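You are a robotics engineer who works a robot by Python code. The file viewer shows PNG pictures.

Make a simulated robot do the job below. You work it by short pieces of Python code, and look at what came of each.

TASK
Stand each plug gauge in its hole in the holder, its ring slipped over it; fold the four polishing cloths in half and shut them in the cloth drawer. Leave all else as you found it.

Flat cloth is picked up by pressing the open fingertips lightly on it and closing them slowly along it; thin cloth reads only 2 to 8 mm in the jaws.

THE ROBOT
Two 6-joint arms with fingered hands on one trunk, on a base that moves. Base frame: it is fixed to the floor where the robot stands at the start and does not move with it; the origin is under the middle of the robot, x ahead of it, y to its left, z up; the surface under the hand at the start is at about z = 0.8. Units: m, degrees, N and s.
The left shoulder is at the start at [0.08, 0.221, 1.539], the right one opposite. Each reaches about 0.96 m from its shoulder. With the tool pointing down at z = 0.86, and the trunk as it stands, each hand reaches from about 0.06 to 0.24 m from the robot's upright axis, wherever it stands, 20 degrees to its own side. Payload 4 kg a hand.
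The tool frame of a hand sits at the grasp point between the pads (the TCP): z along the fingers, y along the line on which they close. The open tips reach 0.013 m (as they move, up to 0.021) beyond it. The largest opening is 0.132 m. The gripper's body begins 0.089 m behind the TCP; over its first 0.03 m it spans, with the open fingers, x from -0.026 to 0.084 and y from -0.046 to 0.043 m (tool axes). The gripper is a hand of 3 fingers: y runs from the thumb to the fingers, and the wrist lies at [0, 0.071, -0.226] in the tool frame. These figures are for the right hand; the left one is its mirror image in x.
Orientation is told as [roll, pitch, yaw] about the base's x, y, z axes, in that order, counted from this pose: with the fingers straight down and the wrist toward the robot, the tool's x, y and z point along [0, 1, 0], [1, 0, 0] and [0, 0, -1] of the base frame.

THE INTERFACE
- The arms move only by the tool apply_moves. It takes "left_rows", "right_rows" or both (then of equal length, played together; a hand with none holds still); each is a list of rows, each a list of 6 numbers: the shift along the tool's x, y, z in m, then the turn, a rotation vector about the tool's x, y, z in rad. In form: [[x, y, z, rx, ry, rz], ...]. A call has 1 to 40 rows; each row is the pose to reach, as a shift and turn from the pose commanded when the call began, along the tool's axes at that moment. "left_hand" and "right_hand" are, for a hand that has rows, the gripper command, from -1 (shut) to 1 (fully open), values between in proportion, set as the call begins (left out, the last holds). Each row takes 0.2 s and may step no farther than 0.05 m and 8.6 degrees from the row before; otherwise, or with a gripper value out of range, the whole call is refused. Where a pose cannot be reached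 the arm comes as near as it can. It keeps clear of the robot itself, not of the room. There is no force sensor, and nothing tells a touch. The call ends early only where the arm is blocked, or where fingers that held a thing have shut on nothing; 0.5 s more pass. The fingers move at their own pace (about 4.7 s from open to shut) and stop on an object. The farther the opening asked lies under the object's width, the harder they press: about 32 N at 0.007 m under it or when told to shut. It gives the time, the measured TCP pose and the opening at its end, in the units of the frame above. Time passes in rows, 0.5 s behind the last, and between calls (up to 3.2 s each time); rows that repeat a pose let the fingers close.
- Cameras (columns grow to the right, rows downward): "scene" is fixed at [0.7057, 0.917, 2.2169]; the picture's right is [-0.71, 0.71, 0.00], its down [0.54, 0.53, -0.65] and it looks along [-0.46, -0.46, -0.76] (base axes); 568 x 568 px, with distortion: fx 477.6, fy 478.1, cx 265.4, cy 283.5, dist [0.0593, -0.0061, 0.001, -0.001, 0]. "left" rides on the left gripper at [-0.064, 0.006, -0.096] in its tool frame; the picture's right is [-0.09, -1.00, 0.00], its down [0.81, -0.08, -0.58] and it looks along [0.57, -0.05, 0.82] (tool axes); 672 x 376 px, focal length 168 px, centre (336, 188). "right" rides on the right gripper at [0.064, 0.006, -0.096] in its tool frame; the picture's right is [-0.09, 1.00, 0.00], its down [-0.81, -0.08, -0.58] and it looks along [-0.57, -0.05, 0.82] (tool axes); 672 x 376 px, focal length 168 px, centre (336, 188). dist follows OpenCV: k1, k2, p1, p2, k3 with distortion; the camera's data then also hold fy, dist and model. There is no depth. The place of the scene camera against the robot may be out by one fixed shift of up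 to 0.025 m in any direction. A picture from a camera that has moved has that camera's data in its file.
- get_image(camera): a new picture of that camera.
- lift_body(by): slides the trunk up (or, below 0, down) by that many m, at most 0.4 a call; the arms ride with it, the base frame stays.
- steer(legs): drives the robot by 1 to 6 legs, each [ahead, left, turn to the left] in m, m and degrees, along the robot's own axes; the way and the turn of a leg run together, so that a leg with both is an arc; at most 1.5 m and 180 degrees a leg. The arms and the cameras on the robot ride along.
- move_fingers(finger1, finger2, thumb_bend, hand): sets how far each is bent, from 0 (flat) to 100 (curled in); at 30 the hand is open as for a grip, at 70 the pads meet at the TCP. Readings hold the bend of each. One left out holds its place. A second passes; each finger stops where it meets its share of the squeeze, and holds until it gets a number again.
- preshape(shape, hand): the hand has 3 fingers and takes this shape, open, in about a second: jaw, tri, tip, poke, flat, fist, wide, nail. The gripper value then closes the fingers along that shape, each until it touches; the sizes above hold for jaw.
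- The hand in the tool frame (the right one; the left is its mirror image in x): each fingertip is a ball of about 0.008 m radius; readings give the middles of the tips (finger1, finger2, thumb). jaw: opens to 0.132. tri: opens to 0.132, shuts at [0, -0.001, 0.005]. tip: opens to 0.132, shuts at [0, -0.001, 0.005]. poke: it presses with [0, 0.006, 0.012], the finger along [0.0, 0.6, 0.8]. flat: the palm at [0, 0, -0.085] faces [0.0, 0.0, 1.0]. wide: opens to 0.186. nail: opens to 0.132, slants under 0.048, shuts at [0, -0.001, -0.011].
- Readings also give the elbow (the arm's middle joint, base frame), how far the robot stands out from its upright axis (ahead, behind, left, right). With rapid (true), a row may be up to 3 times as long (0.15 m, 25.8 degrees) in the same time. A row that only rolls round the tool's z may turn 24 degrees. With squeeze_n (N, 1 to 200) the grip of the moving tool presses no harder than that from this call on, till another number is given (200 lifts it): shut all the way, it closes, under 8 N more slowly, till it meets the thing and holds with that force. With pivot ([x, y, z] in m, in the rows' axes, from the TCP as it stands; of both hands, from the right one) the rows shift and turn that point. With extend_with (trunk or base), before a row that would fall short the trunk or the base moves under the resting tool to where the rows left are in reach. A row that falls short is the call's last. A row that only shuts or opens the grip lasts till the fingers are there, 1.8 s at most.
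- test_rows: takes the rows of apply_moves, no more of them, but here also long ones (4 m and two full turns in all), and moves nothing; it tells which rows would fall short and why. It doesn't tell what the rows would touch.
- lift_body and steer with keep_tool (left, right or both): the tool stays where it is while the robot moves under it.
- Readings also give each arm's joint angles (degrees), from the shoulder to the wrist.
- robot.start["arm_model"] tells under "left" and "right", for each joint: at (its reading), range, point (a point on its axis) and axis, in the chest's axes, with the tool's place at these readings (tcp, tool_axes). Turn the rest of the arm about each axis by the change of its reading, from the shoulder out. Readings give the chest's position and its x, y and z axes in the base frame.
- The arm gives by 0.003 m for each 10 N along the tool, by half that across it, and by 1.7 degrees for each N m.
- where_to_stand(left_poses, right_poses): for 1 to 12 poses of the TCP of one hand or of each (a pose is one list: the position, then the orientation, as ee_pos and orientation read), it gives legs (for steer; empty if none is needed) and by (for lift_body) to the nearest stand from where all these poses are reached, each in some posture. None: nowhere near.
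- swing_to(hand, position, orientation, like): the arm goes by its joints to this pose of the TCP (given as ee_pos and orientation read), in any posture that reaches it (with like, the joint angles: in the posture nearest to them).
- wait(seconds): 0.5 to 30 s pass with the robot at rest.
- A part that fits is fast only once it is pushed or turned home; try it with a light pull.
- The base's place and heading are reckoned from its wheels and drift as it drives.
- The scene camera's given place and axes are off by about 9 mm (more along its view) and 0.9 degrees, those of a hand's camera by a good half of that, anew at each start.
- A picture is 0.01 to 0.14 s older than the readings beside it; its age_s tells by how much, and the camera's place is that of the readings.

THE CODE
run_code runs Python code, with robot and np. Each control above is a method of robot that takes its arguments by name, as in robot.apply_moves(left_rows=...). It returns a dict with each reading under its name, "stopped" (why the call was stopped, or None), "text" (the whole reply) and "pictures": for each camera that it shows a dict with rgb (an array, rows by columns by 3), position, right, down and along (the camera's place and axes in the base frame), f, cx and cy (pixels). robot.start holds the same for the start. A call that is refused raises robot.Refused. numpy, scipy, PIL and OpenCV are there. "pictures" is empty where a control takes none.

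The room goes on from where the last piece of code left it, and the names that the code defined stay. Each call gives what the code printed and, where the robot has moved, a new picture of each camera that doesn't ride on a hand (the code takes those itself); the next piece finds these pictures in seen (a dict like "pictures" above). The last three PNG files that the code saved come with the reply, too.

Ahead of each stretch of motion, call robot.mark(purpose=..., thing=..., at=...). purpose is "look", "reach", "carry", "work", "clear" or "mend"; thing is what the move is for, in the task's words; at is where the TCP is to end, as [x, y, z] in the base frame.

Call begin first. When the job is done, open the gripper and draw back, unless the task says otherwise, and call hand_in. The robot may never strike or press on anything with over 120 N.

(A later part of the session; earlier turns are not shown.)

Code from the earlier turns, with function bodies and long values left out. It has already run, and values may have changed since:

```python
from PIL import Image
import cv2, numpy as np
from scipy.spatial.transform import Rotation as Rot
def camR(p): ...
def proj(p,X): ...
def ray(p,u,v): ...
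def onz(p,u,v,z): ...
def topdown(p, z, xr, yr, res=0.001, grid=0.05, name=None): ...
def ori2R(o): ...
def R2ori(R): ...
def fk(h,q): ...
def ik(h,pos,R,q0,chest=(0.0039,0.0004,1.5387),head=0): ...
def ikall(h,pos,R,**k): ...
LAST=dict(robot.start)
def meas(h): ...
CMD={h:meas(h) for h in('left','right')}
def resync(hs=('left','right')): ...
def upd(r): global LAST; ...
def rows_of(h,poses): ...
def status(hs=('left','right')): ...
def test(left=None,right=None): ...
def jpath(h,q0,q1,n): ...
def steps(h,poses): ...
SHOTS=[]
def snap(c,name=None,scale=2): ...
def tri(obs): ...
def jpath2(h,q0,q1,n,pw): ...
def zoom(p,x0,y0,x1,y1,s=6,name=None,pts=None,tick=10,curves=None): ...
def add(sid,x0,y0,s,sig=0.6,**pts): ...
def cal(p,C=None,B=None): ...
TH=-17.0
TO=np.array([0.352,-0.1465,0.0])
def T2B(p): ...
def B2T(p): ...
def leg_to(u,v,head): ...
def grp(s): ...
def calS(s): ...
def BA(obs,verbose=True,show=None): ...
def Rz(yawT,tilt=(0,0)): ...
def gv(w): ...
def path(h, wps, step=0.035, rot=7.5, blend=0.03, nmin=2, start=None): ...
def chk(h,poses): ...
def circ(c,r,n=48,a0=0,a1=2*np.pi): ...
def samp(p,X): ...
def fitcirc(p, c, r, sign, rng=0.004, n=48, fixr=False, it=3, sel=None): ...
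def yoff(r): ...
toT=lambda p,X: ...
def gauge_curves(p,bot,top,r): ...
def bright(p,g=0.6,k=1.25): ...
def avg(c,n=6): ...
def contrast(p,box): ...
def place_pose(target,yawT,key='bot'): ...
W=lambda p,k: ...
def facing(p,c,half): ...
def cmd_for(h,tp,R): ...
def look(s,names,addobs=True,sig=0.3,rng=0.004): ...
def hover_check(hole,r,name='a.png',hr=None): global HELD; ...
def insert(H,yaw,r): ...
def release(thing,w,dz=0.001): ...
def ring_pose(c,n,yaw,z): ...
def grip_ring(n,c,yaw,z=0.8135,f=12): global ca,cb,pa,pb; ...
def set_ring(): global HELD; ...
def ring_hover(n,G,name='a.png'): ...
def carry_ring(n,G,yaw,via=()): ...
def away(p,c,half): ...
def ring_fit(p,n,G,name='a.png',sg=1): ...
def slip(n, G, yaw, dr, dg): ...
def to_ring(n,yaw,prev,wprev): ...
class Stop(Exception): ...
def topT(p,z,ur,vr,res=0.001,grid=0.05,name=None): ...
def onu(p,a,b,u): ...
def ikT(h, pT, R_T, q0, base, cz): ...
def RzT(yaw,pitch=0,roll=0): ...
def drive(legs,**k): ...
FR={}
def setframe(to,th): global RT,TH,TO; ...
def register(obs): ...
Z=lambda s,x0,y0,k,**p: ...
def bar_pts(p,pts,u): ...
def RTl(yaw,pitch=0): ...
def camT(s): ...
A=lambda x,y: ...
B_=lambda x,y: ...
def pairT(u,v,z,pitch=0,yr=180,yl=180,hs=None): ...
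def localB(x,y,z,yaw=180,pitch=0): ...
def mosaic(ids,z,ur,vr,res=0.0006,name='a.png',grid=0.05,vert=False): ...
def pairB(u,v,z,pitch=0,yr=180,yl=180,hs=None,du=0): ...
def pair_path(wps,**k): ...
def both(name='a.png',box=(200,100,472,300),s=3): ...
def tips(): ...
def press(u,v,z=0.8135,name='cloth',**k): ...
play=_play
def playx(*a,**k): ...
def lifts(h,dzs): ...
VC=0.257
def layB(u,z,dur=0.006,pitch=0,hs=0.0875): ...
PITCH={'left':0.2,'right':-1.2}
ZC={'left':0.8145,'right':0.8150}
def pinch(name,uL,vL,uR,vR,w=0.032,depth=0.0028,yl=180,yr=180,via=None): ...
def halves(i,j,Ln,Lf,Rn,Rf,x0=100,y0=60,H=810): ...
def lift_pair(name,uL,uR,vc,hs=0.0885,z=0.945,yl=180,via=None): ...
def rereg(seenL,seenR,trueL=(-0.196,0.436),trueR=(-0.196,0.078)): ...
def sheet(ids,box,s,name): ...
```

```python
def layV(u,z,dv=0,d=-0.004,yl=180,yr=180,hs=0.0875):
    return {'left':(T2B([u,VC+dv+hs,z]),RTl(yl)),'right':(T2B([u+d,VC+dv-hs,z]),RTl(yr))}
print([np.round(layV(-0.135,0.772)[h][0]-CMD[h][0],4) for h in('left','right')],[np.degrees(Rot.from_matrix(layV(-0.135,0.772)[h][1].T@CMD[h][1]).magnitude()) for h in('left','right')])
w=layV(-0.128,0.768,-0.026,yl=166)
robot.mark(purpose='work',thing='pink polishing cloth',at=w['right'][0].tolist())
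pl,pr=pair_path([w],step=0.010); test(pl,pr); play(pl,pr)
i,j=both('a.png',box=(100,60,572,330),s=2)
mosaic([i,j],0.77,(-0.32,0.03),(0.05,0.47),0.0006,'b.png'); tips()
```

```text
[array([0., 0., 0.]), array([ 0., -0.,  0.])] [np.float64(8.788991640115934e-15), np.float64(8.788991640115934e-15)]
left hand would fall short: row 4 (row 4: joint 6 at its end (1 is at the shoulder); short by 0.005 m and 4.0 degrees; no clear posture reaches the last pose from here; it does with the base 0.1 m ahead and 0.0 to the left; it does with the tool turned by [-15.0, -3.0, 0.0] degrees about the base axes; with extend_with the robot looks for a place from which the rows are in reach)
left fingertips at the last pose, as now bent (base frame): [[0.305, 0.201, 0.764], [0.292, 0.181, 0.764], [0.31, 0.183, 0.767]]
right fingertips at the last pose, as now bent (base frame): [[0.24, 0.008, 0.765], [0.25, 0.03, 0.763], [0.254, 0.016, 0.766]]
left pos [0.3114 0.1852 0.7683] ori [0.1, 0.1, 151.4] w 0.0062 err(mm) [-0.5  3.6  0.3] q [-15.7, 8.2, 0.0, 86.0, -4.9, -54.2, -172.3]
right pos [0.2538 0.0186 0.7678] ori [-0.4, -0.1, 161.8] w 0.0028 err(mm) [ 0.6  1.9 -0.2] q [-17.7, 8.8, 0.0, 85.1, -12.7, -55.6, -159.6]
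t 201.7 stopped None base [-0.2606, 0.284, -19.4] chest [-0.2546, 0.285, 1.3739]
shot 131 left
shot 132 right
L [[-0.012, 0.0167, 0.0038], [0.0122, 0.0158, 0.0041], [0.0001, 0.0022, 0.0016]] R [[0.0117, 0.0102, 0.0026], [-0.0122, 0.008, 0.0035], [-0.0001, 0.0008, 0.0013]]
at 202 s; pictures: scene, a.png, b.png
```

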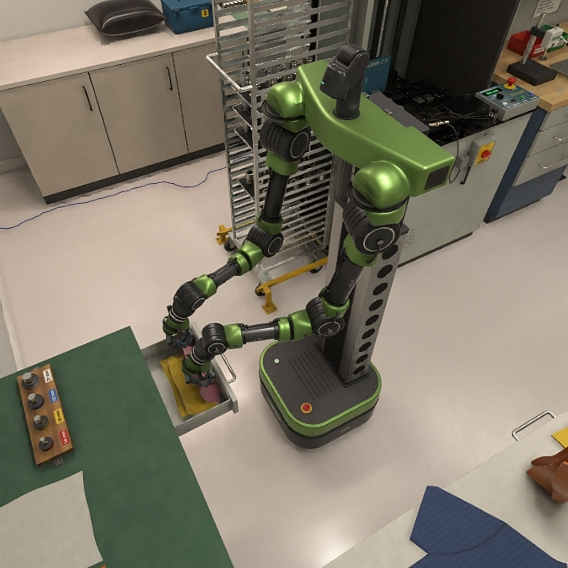

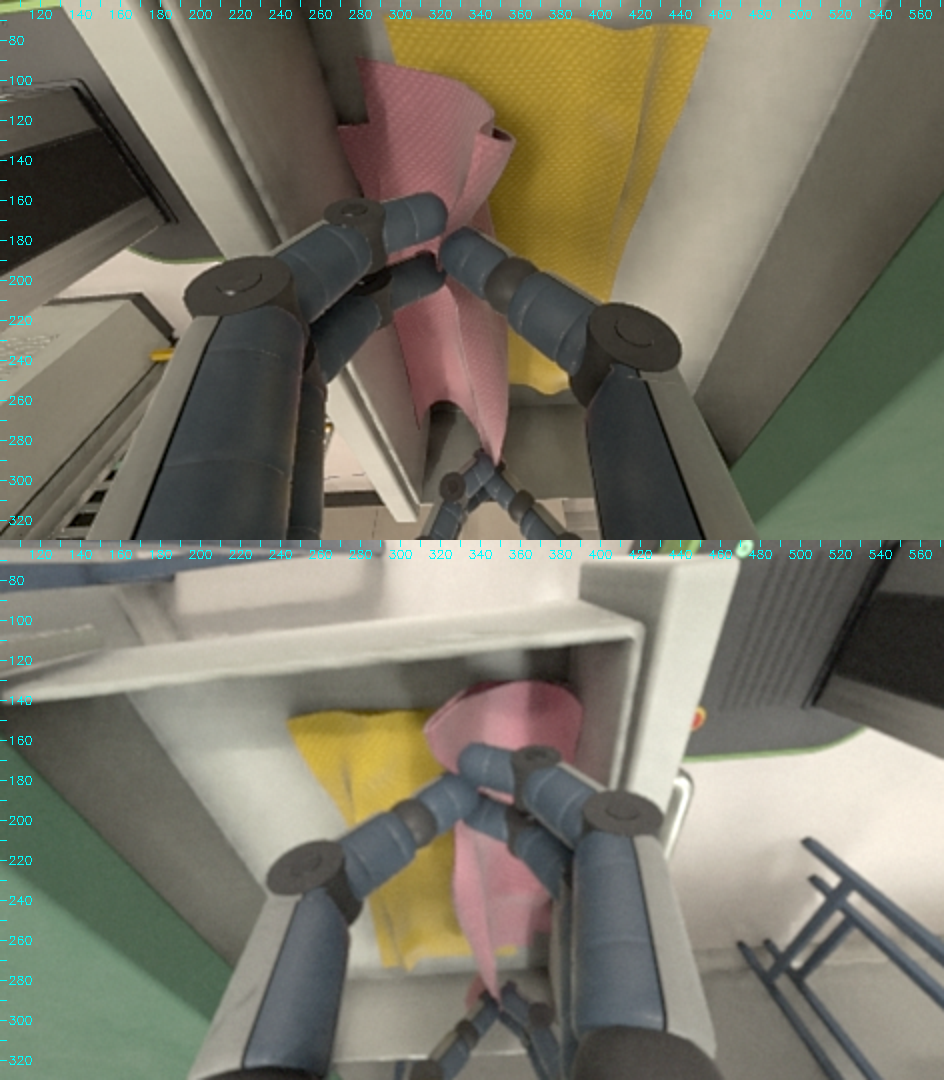

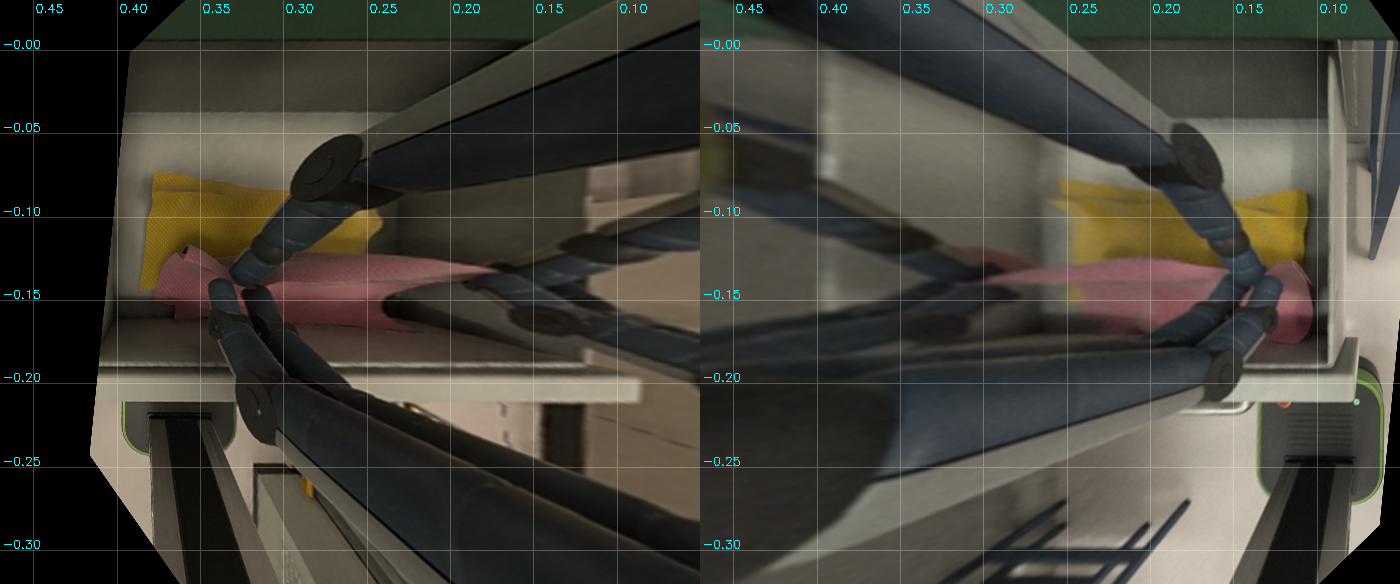

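```python
mosaic([131,132],0.70,(-0.24,0.0),(0.06,0.44),0.0005,'a.png')
Image.fromarray(np.vstack([zoom(bright(SHOTS[131],0.7,1.2),240,70,420,200,5),zoom(bright(SHOTS[132],0.7,1.2),260,110,440,290,5)])).save('b.png')
s=snap('scene'); zoom(bright(s,0.8,1.1),150,320,260,430,9,'c.png')
c=camT(131); print(onz(c,279,89,0.70),onz(c,268,123,0.696))
```

```text
shot 133 scene
[-0.172   0.3755  0.7   ] [-0.1915  0.3496  0.696 ]
at 202 s; pictures: a.png, b.png, c.png
```

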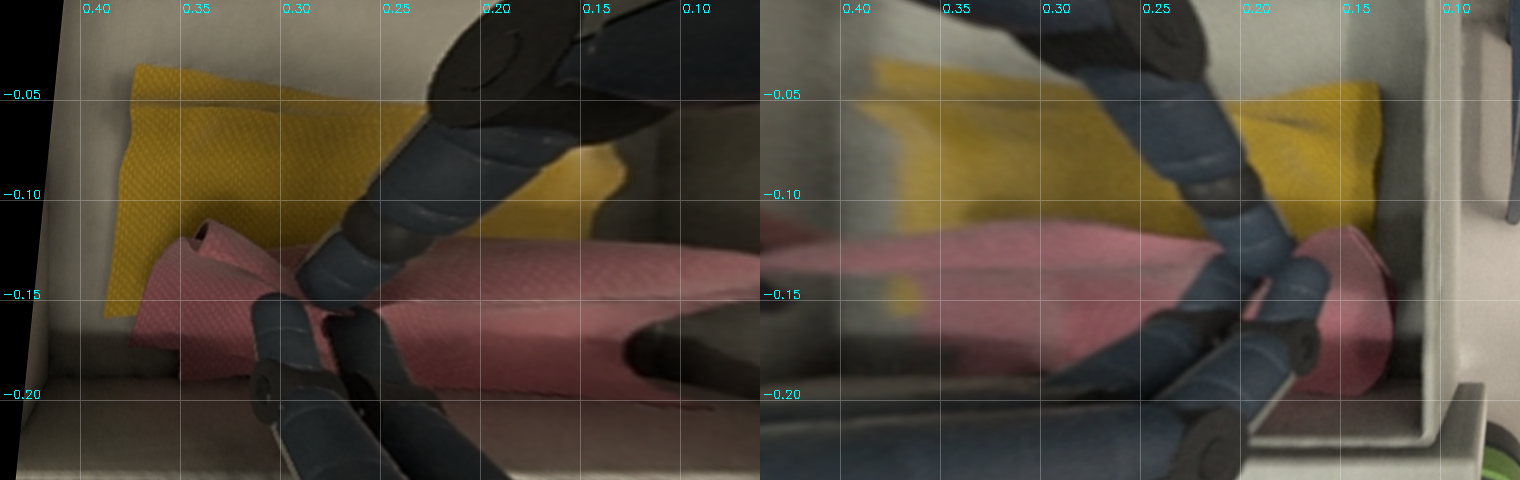

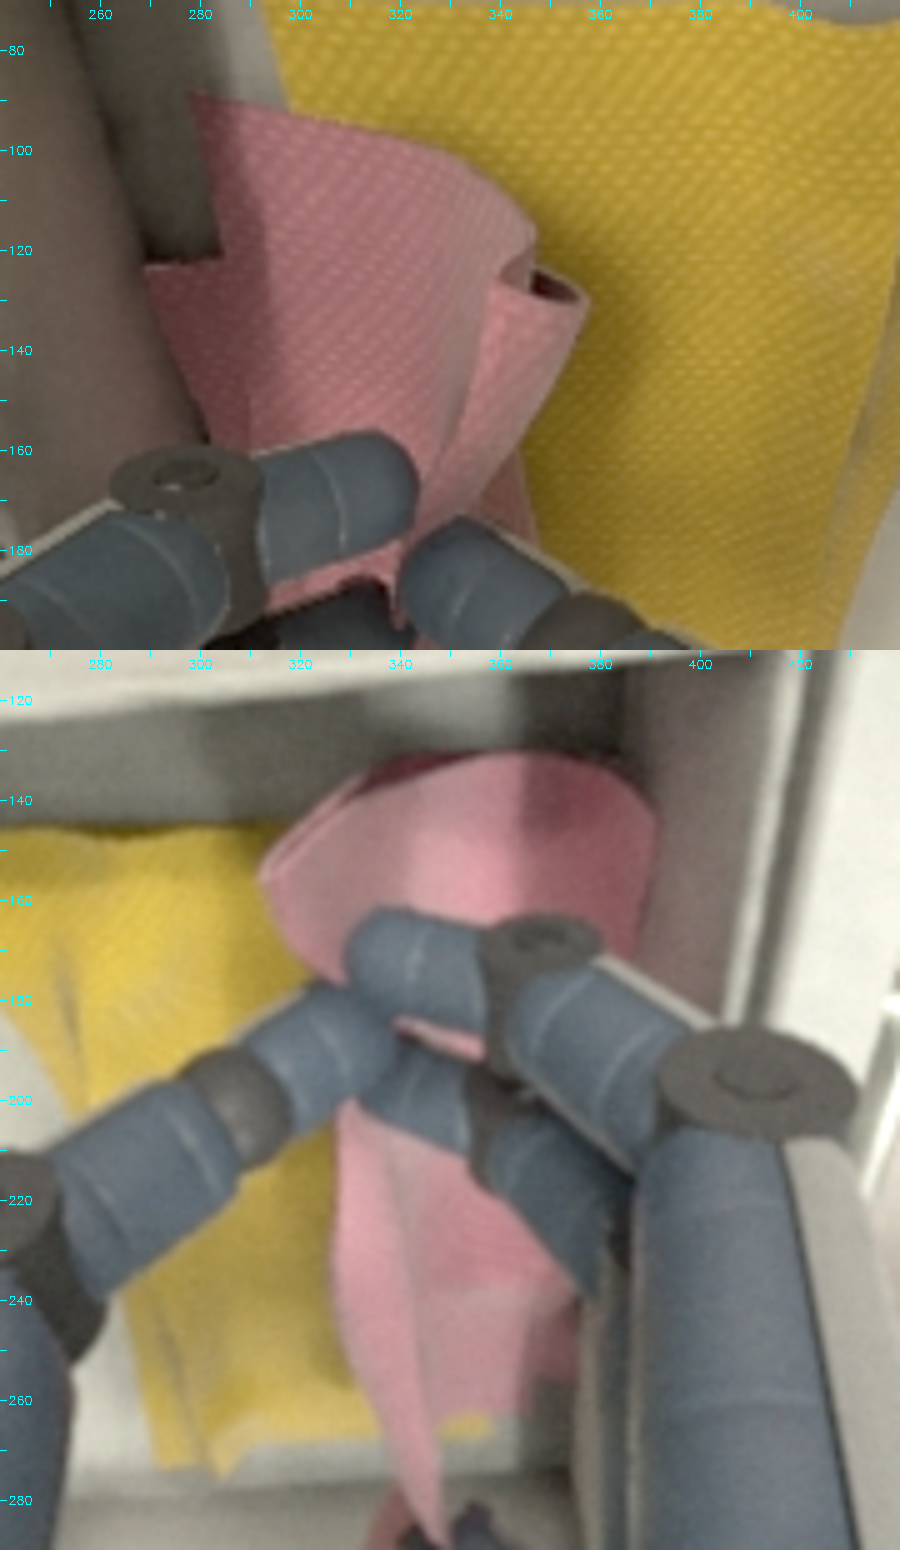

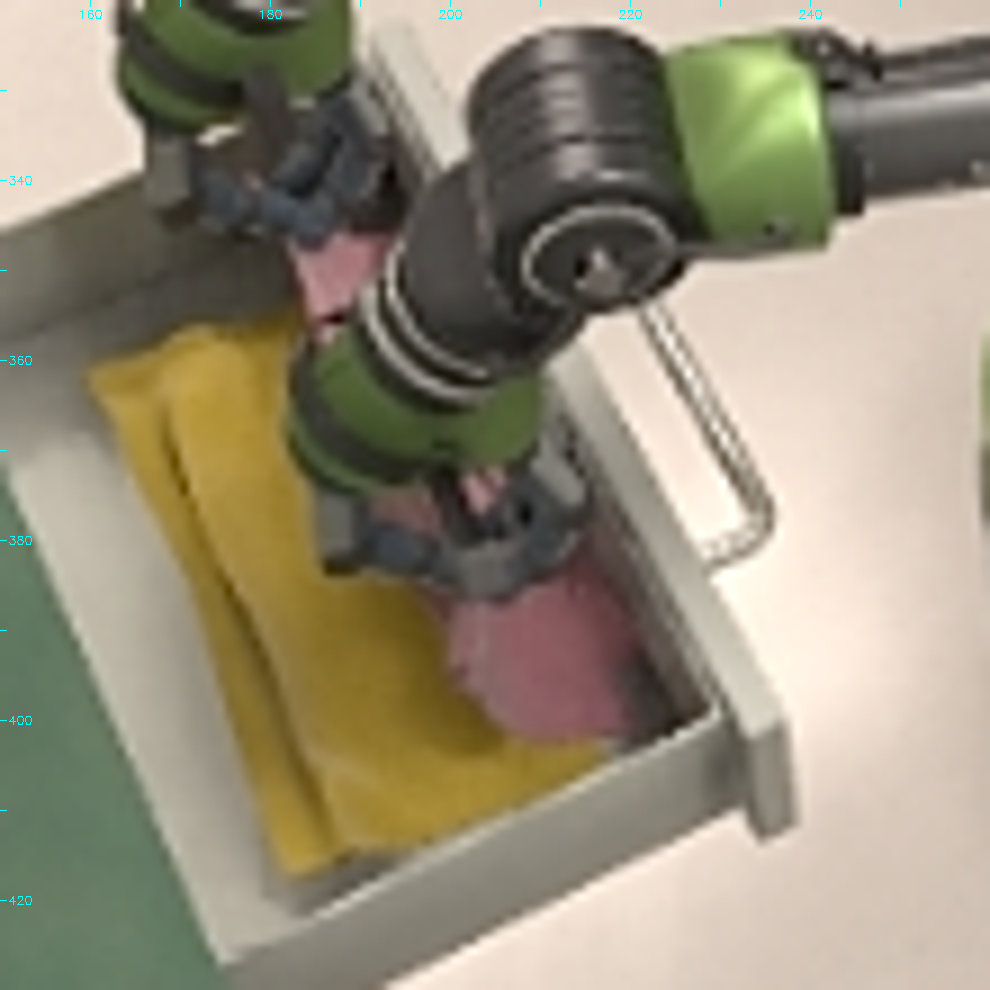

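```python
resync()
w=layV(-0.108,0.763,-0.024,yl=174)
robot.mark(purpose='carry',thing='pink polishing cloth',at=layV(-0.072,0.726,-0.02)['right'][0].tolist())
pl,pr=pair_path([w],step=0.012); test(pl,pr); play(pl,pr)
i,j=both('a.png',box=(200,60,480,280),s=3)
mosaic([i,j],0.70,(-0.24,0.0),(0.06,0.44),0.0005,'b.png')
```

```text
every row is in reach
left fingertips at the last pose, as now bent (base frame): [[0.322, 0.196, 0.76], [0.312, 0.174, 0.759], [0.33, 0.18, 0.762]]
right fingertips at the last pose, as now bent (base frame): [[0.259, 0.002, 0.761], [0.269, 0.024, 0.759], [0.273, 0.01, 0.762]]
left pos [0.3319 0.1774 0.7632] ori [-0.1, 0.2, 155.5] w 0.0062 err(mm) [0.3 0.1 0.2] q [-15.8, 11.6, 0.0, 80.7, -8.5, -52.7, -166.9]
right pos [0.2726 0.012  0.7626] ori [0.2, 0.0, 161.8] w 0.0028 err(mm) [-0.2 -0.4 -0.4] q [-17.2, 11.9, 0.0, 80.2, -13.1, -53.9, -159.7]
t 203.5 stopped None base [-0.2606, 0.284, -19.4] chest [-0.2541, 0.2848, 1.3739]
shot 134 left
shot 135 right
at 204 s; pictures: scene, a.png, b.png
```

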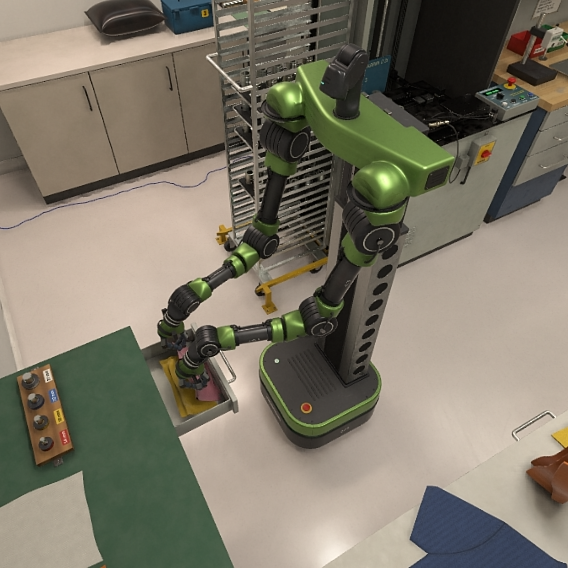

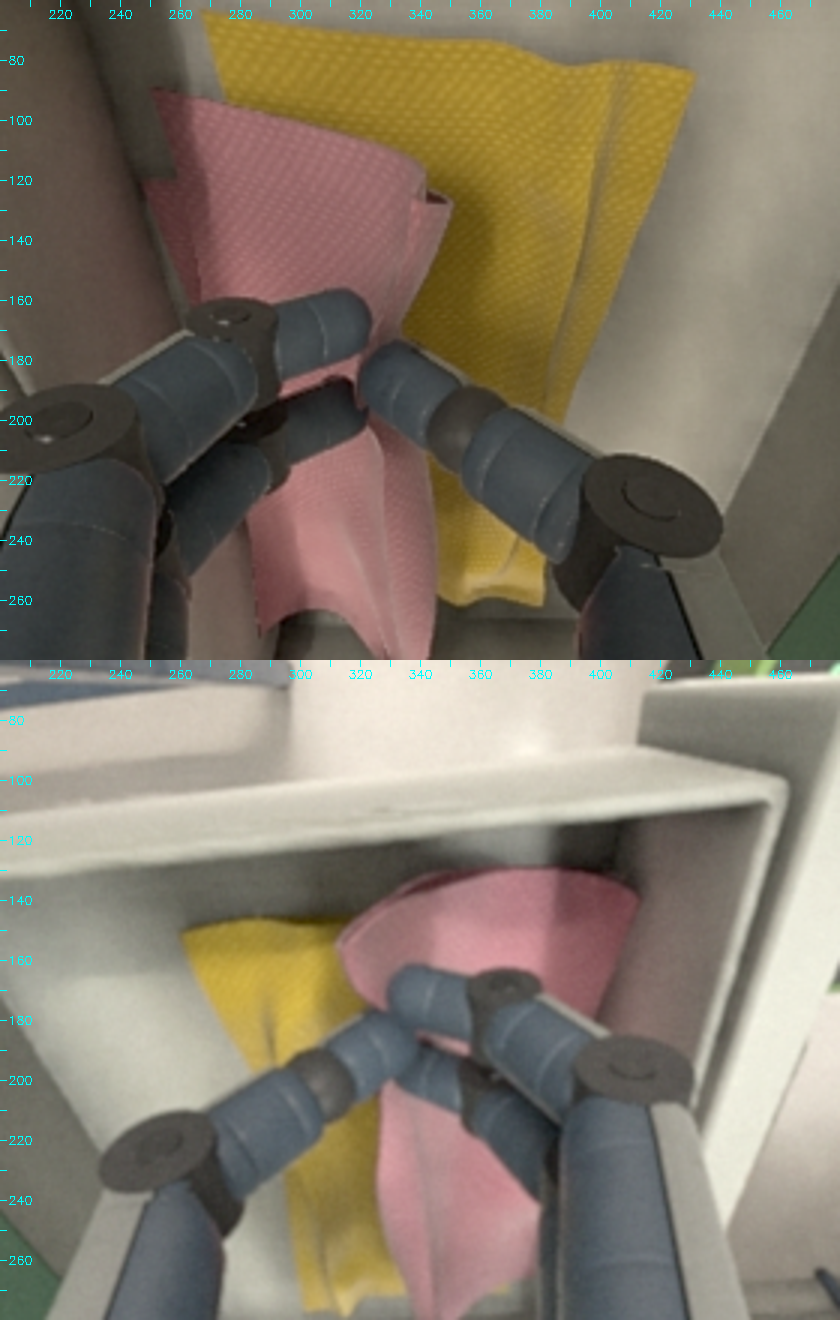

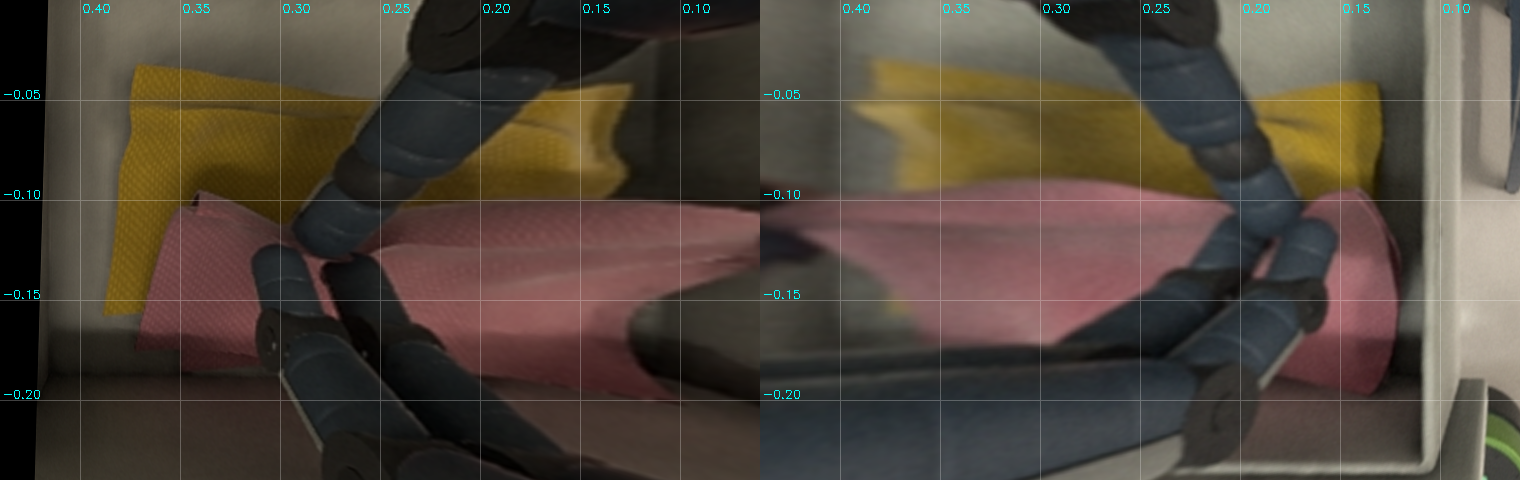

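```python
pl,pr=pair_path([layV(-0.086,0.745,-0.023,d=0.0,yl=177),layV(-0.073,0.728,-0.022,d=0.002)],step=0.016,blend=0.015); test(pl,pr); play(pl,pr)
i,j=both('a.png',box=(170,50,510,290),s=3)
mosaic([i,j],0.70,(-0.24,0.0),(0.06,0.44),0.0005,'b.png')
```

```text
every row is in reach
left fingertips at the last pose, as now bent (base frame): [[0.354, 0.186, 0.725], [0.347, 0.163, 0.724], [0.364, 0.17, 0.727]]
right fingertips at the last pose, as now bent (base frame): [[0.299, -0.009, 0.726], [0.308, 0.013, 0.724], [0.312, -0.001, 0.727]]
left pos [0.3659 0.1683 0.7286] ori [-0.2, -0.1, 161.6] w 0.0062 err(mm) [0.5 0.1 0.6] q [-15.3, 18.7, 0.0, 65.1, -14.5, -45.8, -157.5]
right pos [0.312  0.0004 0.7281] ori [0.2, 0.0, 161.8] w 0.0028 err(mm) [-0.4 -1.   0.1] q [-16.0, 19.7, 0.0, 63.4, -14.0, -44.9, -158.4]
t 208.2 stopped None base [-0.2606, 0.284, -19.4] chest [-0.2537, 0.2847, 1.3739]
shot 136 left
shot 137 right
at 208 s; pictures: scene, a.png, b.png
```

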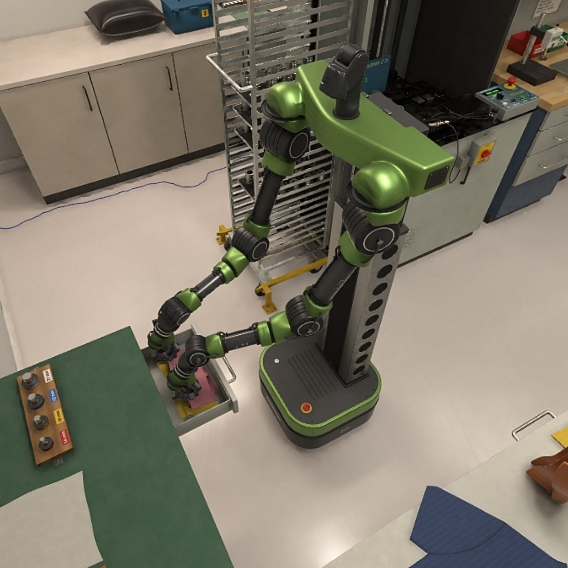

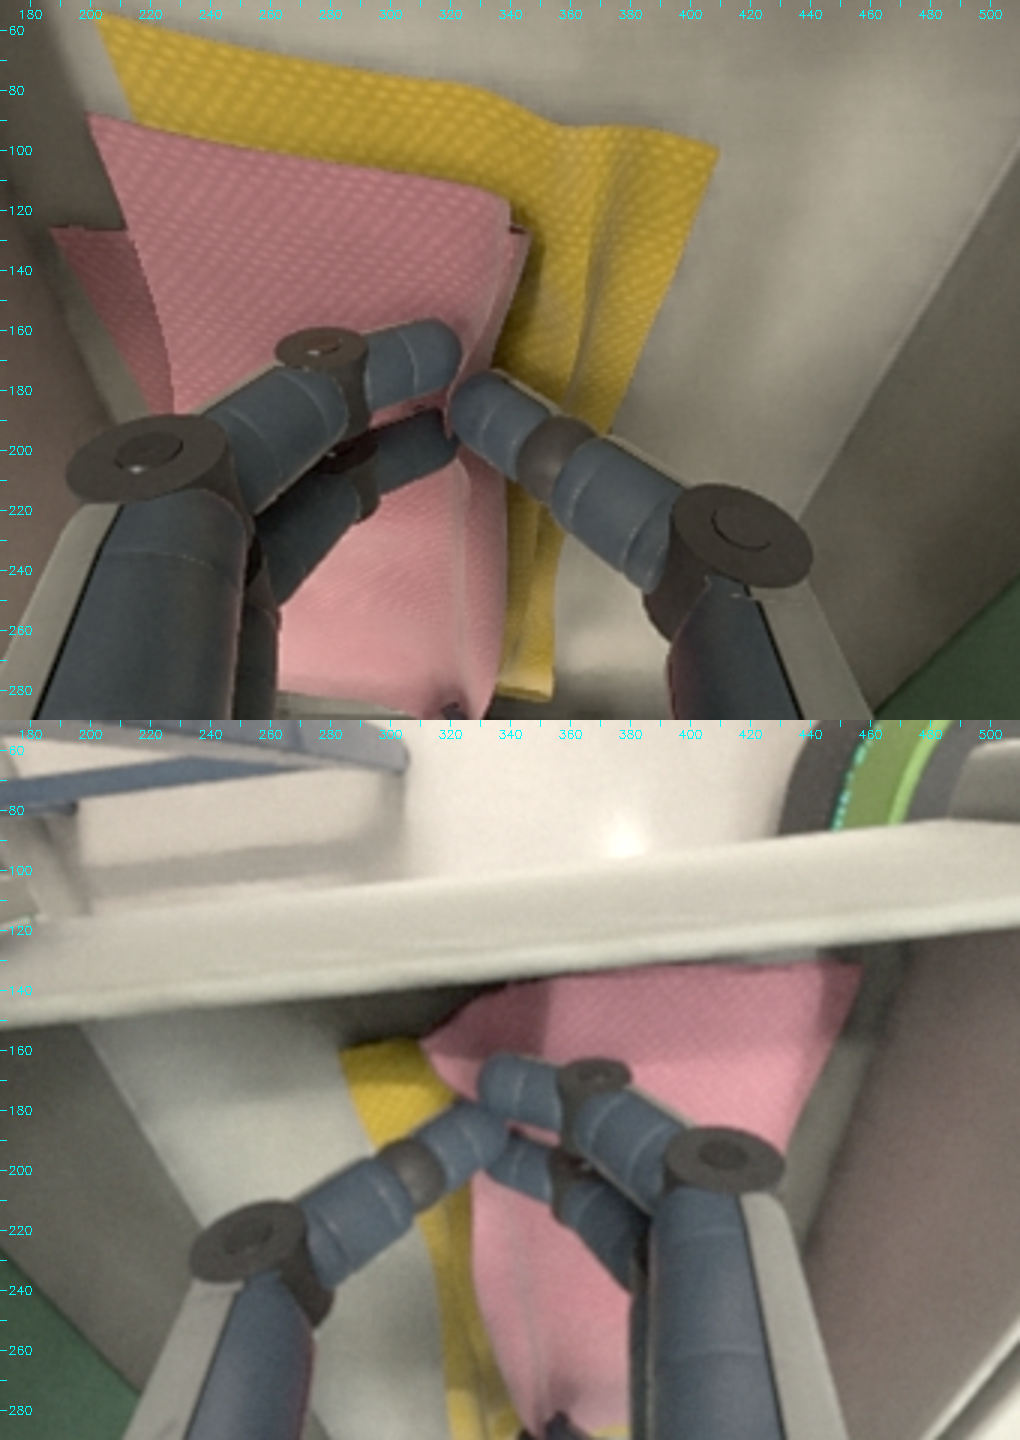

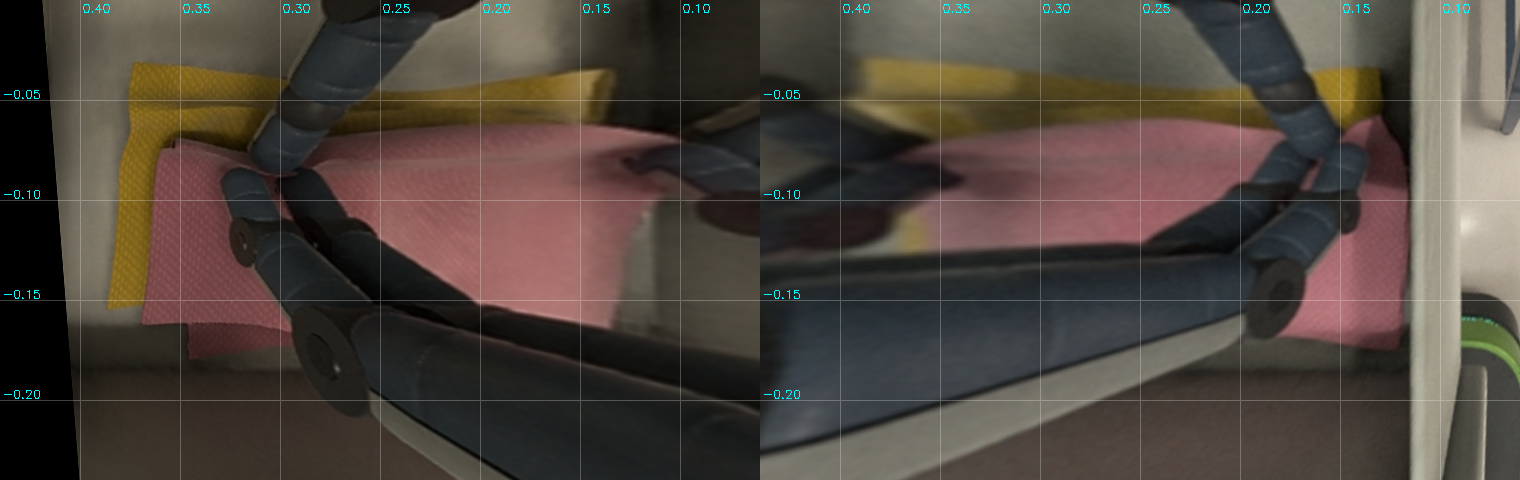

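```python
robot.mark(purpose='clear',thing='pink polishing cloth',at=layV(-0.115,0.865,-0.01,0)['right'][0].tolist())
play([CMD['left']]*2,[CMD['right']]*2,lh=gv(0.032),rh=gv(0.032))
pl,pr=pair_path([layV(-0.077,0.752,-0.022,0.002),layV(-0.10,0.805,-0.016,0),layV(-0.115,0.87,-0.01,0)],step=0.03,blend=0.02); test(pl,pr); play(pl,pr)
i,j=both('a.png',box=(200,60,480,260),s=3)
mosaic([i,j],0.705,(-0.24,0.0),(0.06,0.44),0.0005,'b.png')
```

```text
left pos [0.3661 0.1696 0.7284] ori [-0.3, -0.1, 161.6] w 0.0325 err(mm) [0.7 1.4 0.4] q [-15.2, 18.7, 0.0, 65.1, -14.6, -45.8, -157.6]
right pos [ 0.3119 -0.0006  0.7282] ori [0.4, 0.1, 161.8] w 0.0338 err(mm) [-0.5 -2.   0.2] q [-16.0, 19.7, 0.0, 63.4, -14.2, -44.8, -158.5]
t 209.4 stopped None base [-0.2606, 0.284, -19.4] chest [-0.2539, 0.2847, 1.3739]
every row is in reach
left fingertips at the last pose, as now bent (base frame): [[0.31, 0.213, 0.866], [0.303, 0.19, 0.865], [0.353, 0.186, 0.867]]
right fingertips at the last pose, as now bent (base frame): [[0.248, 0.021, 0.865], [0.255, 0.044, 0.864], [0.298, 0.017, 0.866]]
left pos [0.3294 0.1935 0.8696] ori [-0.3, 0.0, 161.6] w 0.0325 err(mm) [ 0.1  0.7 -0.4] q [-15.3, 11.7, 0.0, 98.4, -11.1, -71.5, -164.2]
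right pos [0.274  0.026  0.8692] ori [0.3, 0.2, 161.8] w 0.0335 err(mm) [-0.4 -0.6 -0.8] q [-19.0, 13.3, 0.0, 96.1, -12.5, -71.1, -162.1]
t 211.3 stopped None base [-0.2606, 0.284, -19.4] chest [-0.2544, 0.2849, 1.3739]
shot 138 left
shot 139 right
at 211 s; pictures: scene, a.png, b.png
```

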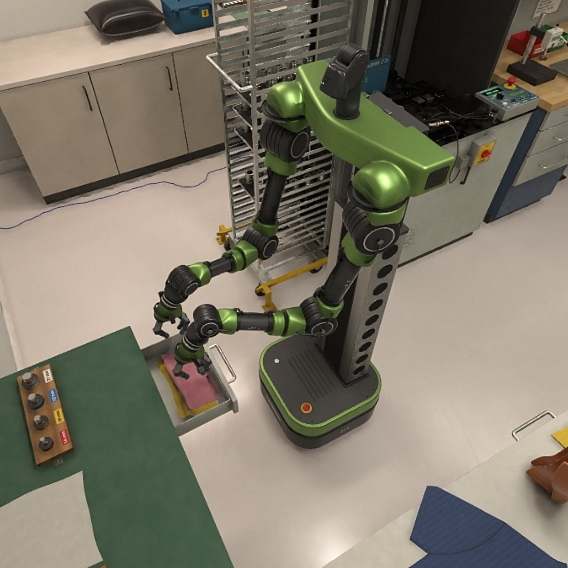

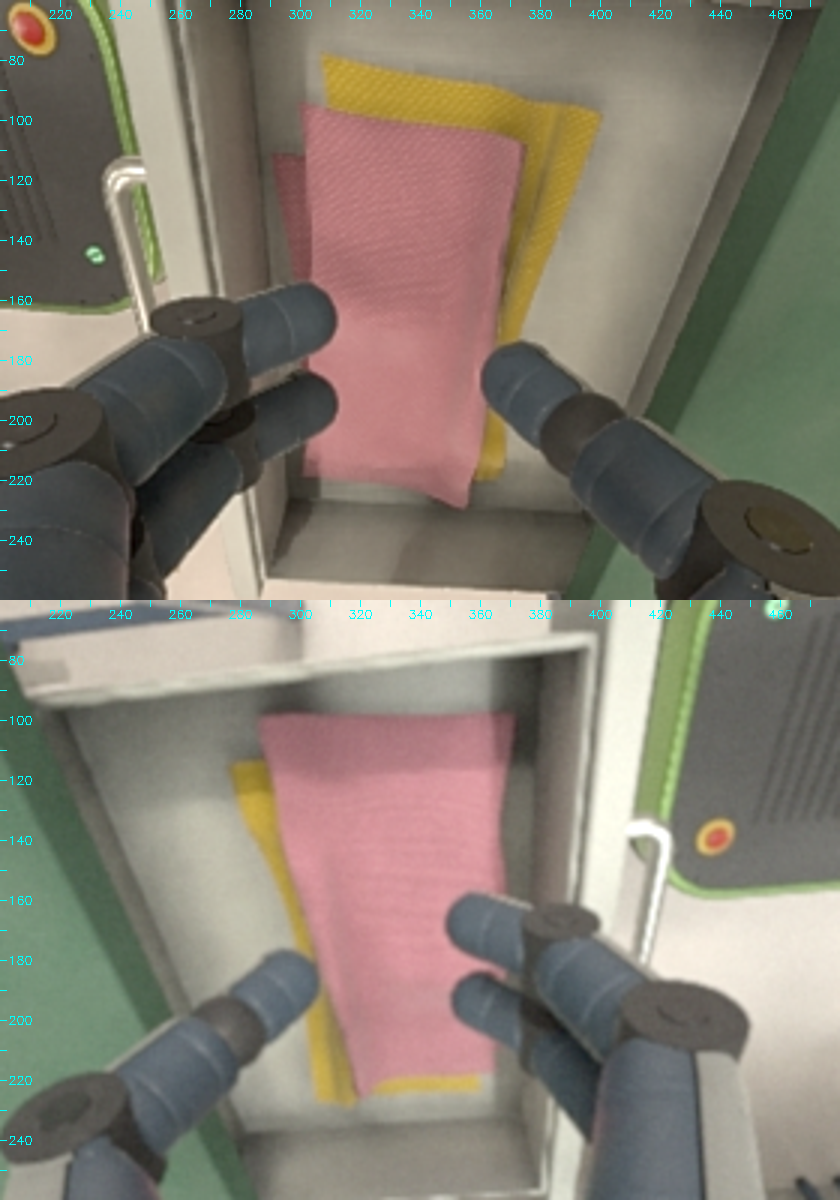

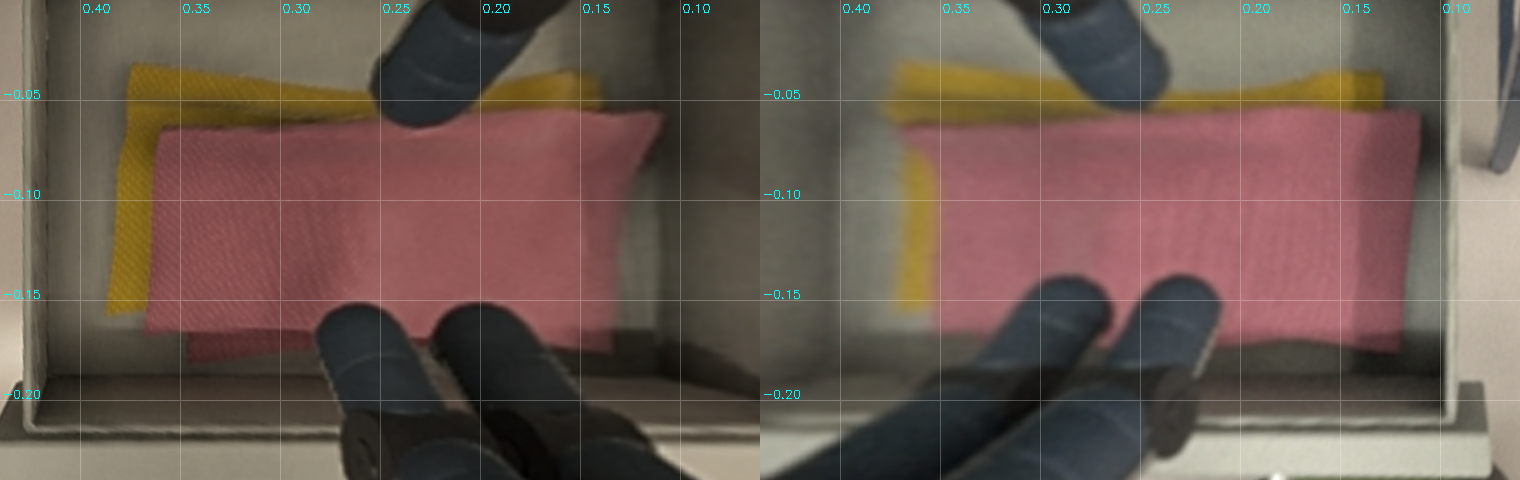

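```python
print({k:LAST[k] for k in LAST if 'stand' in k or 'out' in k})
robot.mark(purpose='reach',thing='white polishing cloth',at=T2B([0.40,0.467,0.815]).tolist())
drive([leg_to(-0.31,0.553,TH)])
i,j=both('a.png',box=(100,40,572,330),s=2)
mosaic([i,j],0.802,(0.22,0.60),(0.36,0.76),0.0006,'b.png')
print(B2T(meas('left')[0]),B2T(meas('right')[0]))
```

```text
{'stands out': [0.65, 0.29, 0.31, 0.31], "left joints allow a turn about the tool's z of": [0.0, -90.0], "right joints allow a turn about the tool's z of": [90.0, 0.0], 'left hand out of reach, approached as far as the arm can': 'row 4 (row 4: joint 6 at its end (1 is at the shoulder); short by 0.005 m and 4.0 degrees)'}
left pos [0.8056 0.3807 0.8688] ori [-0.2, -0.3, 162.1] w 0.0325 err(mm) [0. 0. 0.] q [-15.4, 11.6, 0.0, 98.8, -11.1, -71.8, -164.3]
right pos [0.7519 0.2121 0.8689] ori [0.5, 0.0, 162.3] w 0.0335 err(mm) [0. 0. 0.] q [-19.0, 13.2, 0.0, 96.5, -12.5, -71.4, -162.2]
t 214.1 stopped None base [0.2157, 0.4671, -18.3] chest [0.2241, 0.4669, 1.3739]
base T [-0.309   0.5593  0.    ] -0.005958666665772938
shot 140 left
shot 141 right
[0.2782 0.6624 0.8688] [0.2802 0.4855 0.8689]
at 214 s; pictures: scene, a.png, b.png
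```

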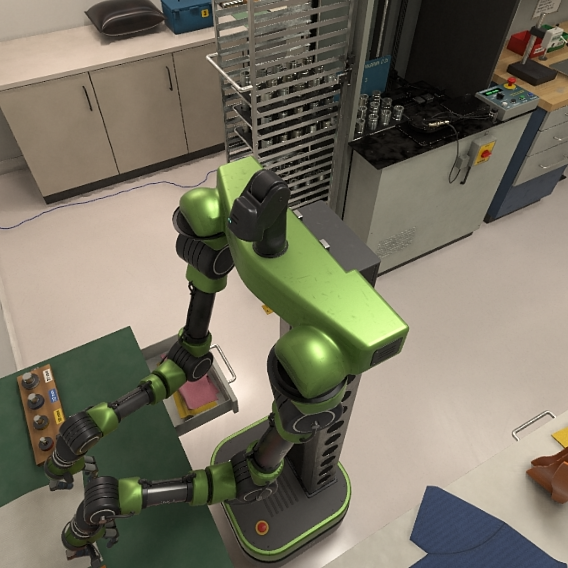

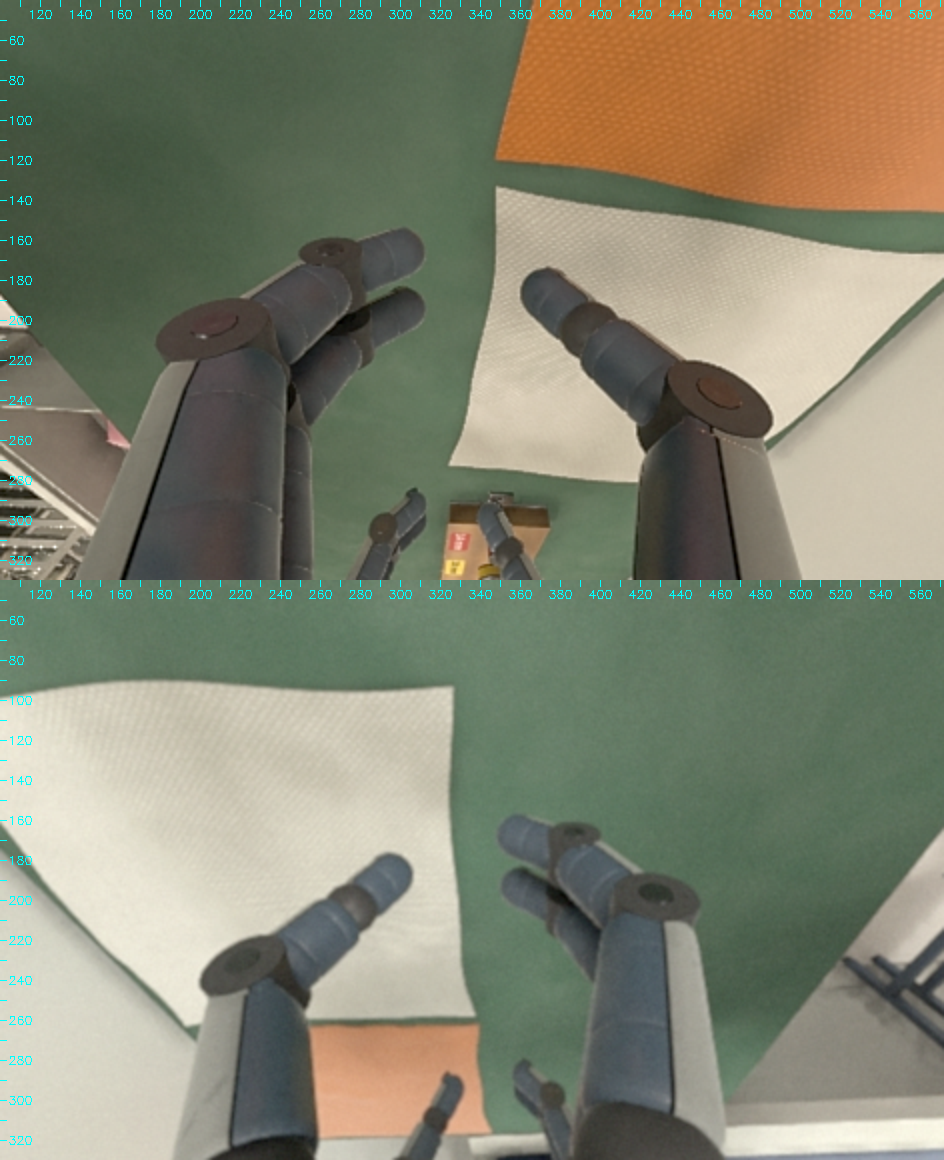

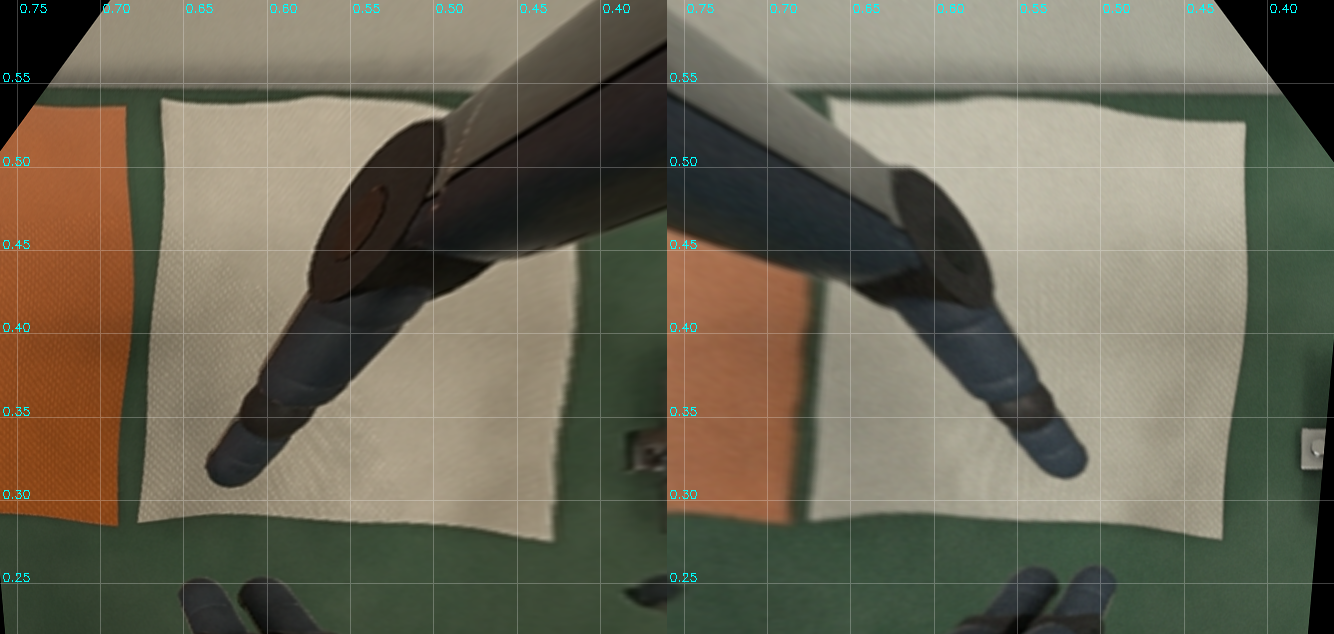

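```python
print(ZC,PITCH)
uL,vL,uR,vR=0.4155-0.003,0.541+0.094,0.4035-0.009,0.541-0.094
for h,u,v,y in(('left',uL,vL,179),('right',uR,vR,178)):
    pp=path(h,[(T2B([u,v,0.845]),RTl(y,PITCH[h])),(T2B([u,v,0.812]),RTl(y,PITCH[h]))],step=0.025)
    test(**{h:pp})
```

```text
{'left': 0.8145, 'right': 0.815} {'left': 0.2, 'right': -1.2}
every row is in reach
left fingertips at the last pose, as now bent (base frame): [[0.904, 0.331, 0.809], [0.896, 0.308, 0.809], [0.946, 0.303, 0.81]]
every row is in reach
right fingertips at the last pose, as now bent (base frame): [[0.82, 0.135, 0.808], [0.828, 0.158, 0.808], [0.87, 0.129, 0.808]]
at 214 s; pictures: scene
```

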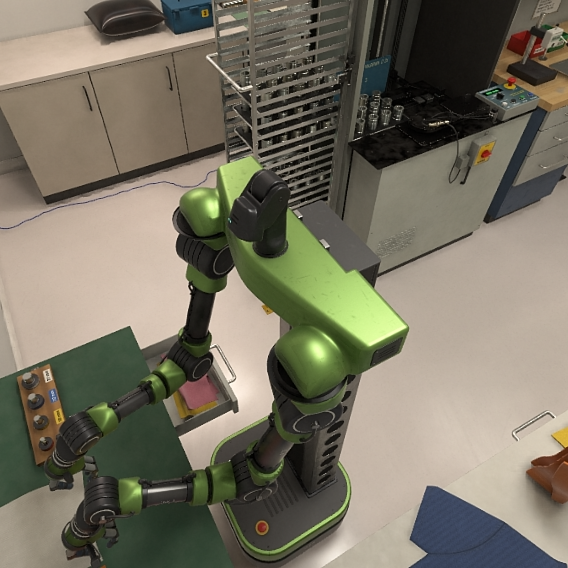

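```python
ids=pinch('white polishing cloth',uL,vL,uR,vR,yl=179,yr=178)
i,j=both('a.png',box=(100,60,572,330),s=3)
```

```text
every row is in reach
left fingertips at the last pose, as now bent (base frame): [[0.904, 0.331, 0.82], [0.896, 0.308, 0.82], [0.946, 0.303, 0.821]]
right fingertips at the last pose, as now bent (base frame): [[0.82, 0.135, 0.819], [0.828, 0.158, 0.819], [0.87, 0.129, 0.819]]
left pos [0.9223 0.3116 0.825 ] ori [-0.2, 0.5, 160.7] w 0.0325 err(mm) [-2.2 -0.9  2. ] q [-14.2, 33.3, 0.0, 58.2, -11.3, -52.1, -162.9]
right pos [0.8471 0.1377 0.8237] ori [0.1, -1.1, 159.8] w 0.0335 err(mm) [-1.3 -1.9  0.7] q [-11.6, 30.2, 0.0, 63.5, -10.1, -55.8, -164.1]
t 217.1 stopped None base [0.2135, 0.4649, -18.7] chest [0.2199, 0.4645, 1.3739]
pressed z 0.8148 0.8151 [-0.3, 0.6, 160.6] [0.1, -0.9, 159.8]
shot 142 left
shot 143 right
left pos [0.9249 0.3125 0.8161] ori [-0.3, 0.3, 160.7] w 0.0 err(mm) [-1.7 -0.9  6.4] q [-13.9, 34.4, 0.0, 54.7, -11.3, -50.1, -162.8]
right pos [0.85   0.1406 0.8149] ori [-0.2, -1.1, 159.8] w 0.0047 err(mm) [ 0.4 -1.   3.4] q [-11.8, 31.0, 0.0, 60.6, -10.2, -53.7, -163.4]
t 221.0 stopped stopped in row 2 (left hand): the held thing left the tool; the commanded pose is now the measured one base [0.2134, 0.4649, -18.7] chest [0.2183, 0.465, 1.374]
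time_s: 221.0
left_ee_pos: [0.9249, 0.3125, 0.8161]
left_orientation: [-0.3, 0.3, 160.7]
left_width: 0.0
left_shape: jaw
left_bend: [70.0, 70.0, 70.0]
left_fingertips: [[-0.0122, 0.0071, 0.0066], [0.0122, 0.0076, 0.0072], [0.001, 0.0019, 0.0011]]
left_joint angles: [-13.9, 34.4, 0.0, 54.7, -11.3, -50.1, -162.8]
left_elbow: [0.567, 0.519, 1.086]
right_ee_pos: [0.85, 0.1406, 0.8149]
right_orientation: [-0.2, -1.1, 159.8]
right_width: 0.0047
right_shape: jaw
right_bend: [76.0, 75.0, 66.0]
right_fingertips: [[0.0112, -0.006, 0.0006], [-0.0123, -0.003, 0.0025], [0.0, -0.0079, -0.0013]]
right_joint angles: [-11.8, 31.0, 0.0, 60.6, -10.2, -53.7, -163.4]
right_elbow: [0.445, 0.205, 1.072]
left joints allow a turn about the tool's z of: [0.0, -60.0]
right joints allow a turn about the tool's z of: [70.0, 0.0]
trunk travel left (down, up): [-0.627, 0.213]
robot x, y, heading: [0.2134, 0.4649, -18.7]
stands out: [0.77, 0.29, 0.31, 0.31]
chest position: [0.2183, 0.465, 1.374]
chest axes: [[0.9478, -0.3188, -0.0023], [0.3188, 0.9478, 0.0001], [0.0021, -0.0008, 1.0]]
stopped in row 2 (left hand): the held thing left the tool; the commanded pose is now the measured one
L [[-0.0122, 0.0071, 0.0066], [0.0122, 0.0076, 0.0072], [0.001, 0.0019, 0.0011]] R [[0.0112, -0.006, 0.0006], [-0.0123, -0.003, 0.0025], [0.0, -0.0079, -0.0013]]
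shot 144 left
shot 145 right
at 221 s; pictures: scene, a.png
```

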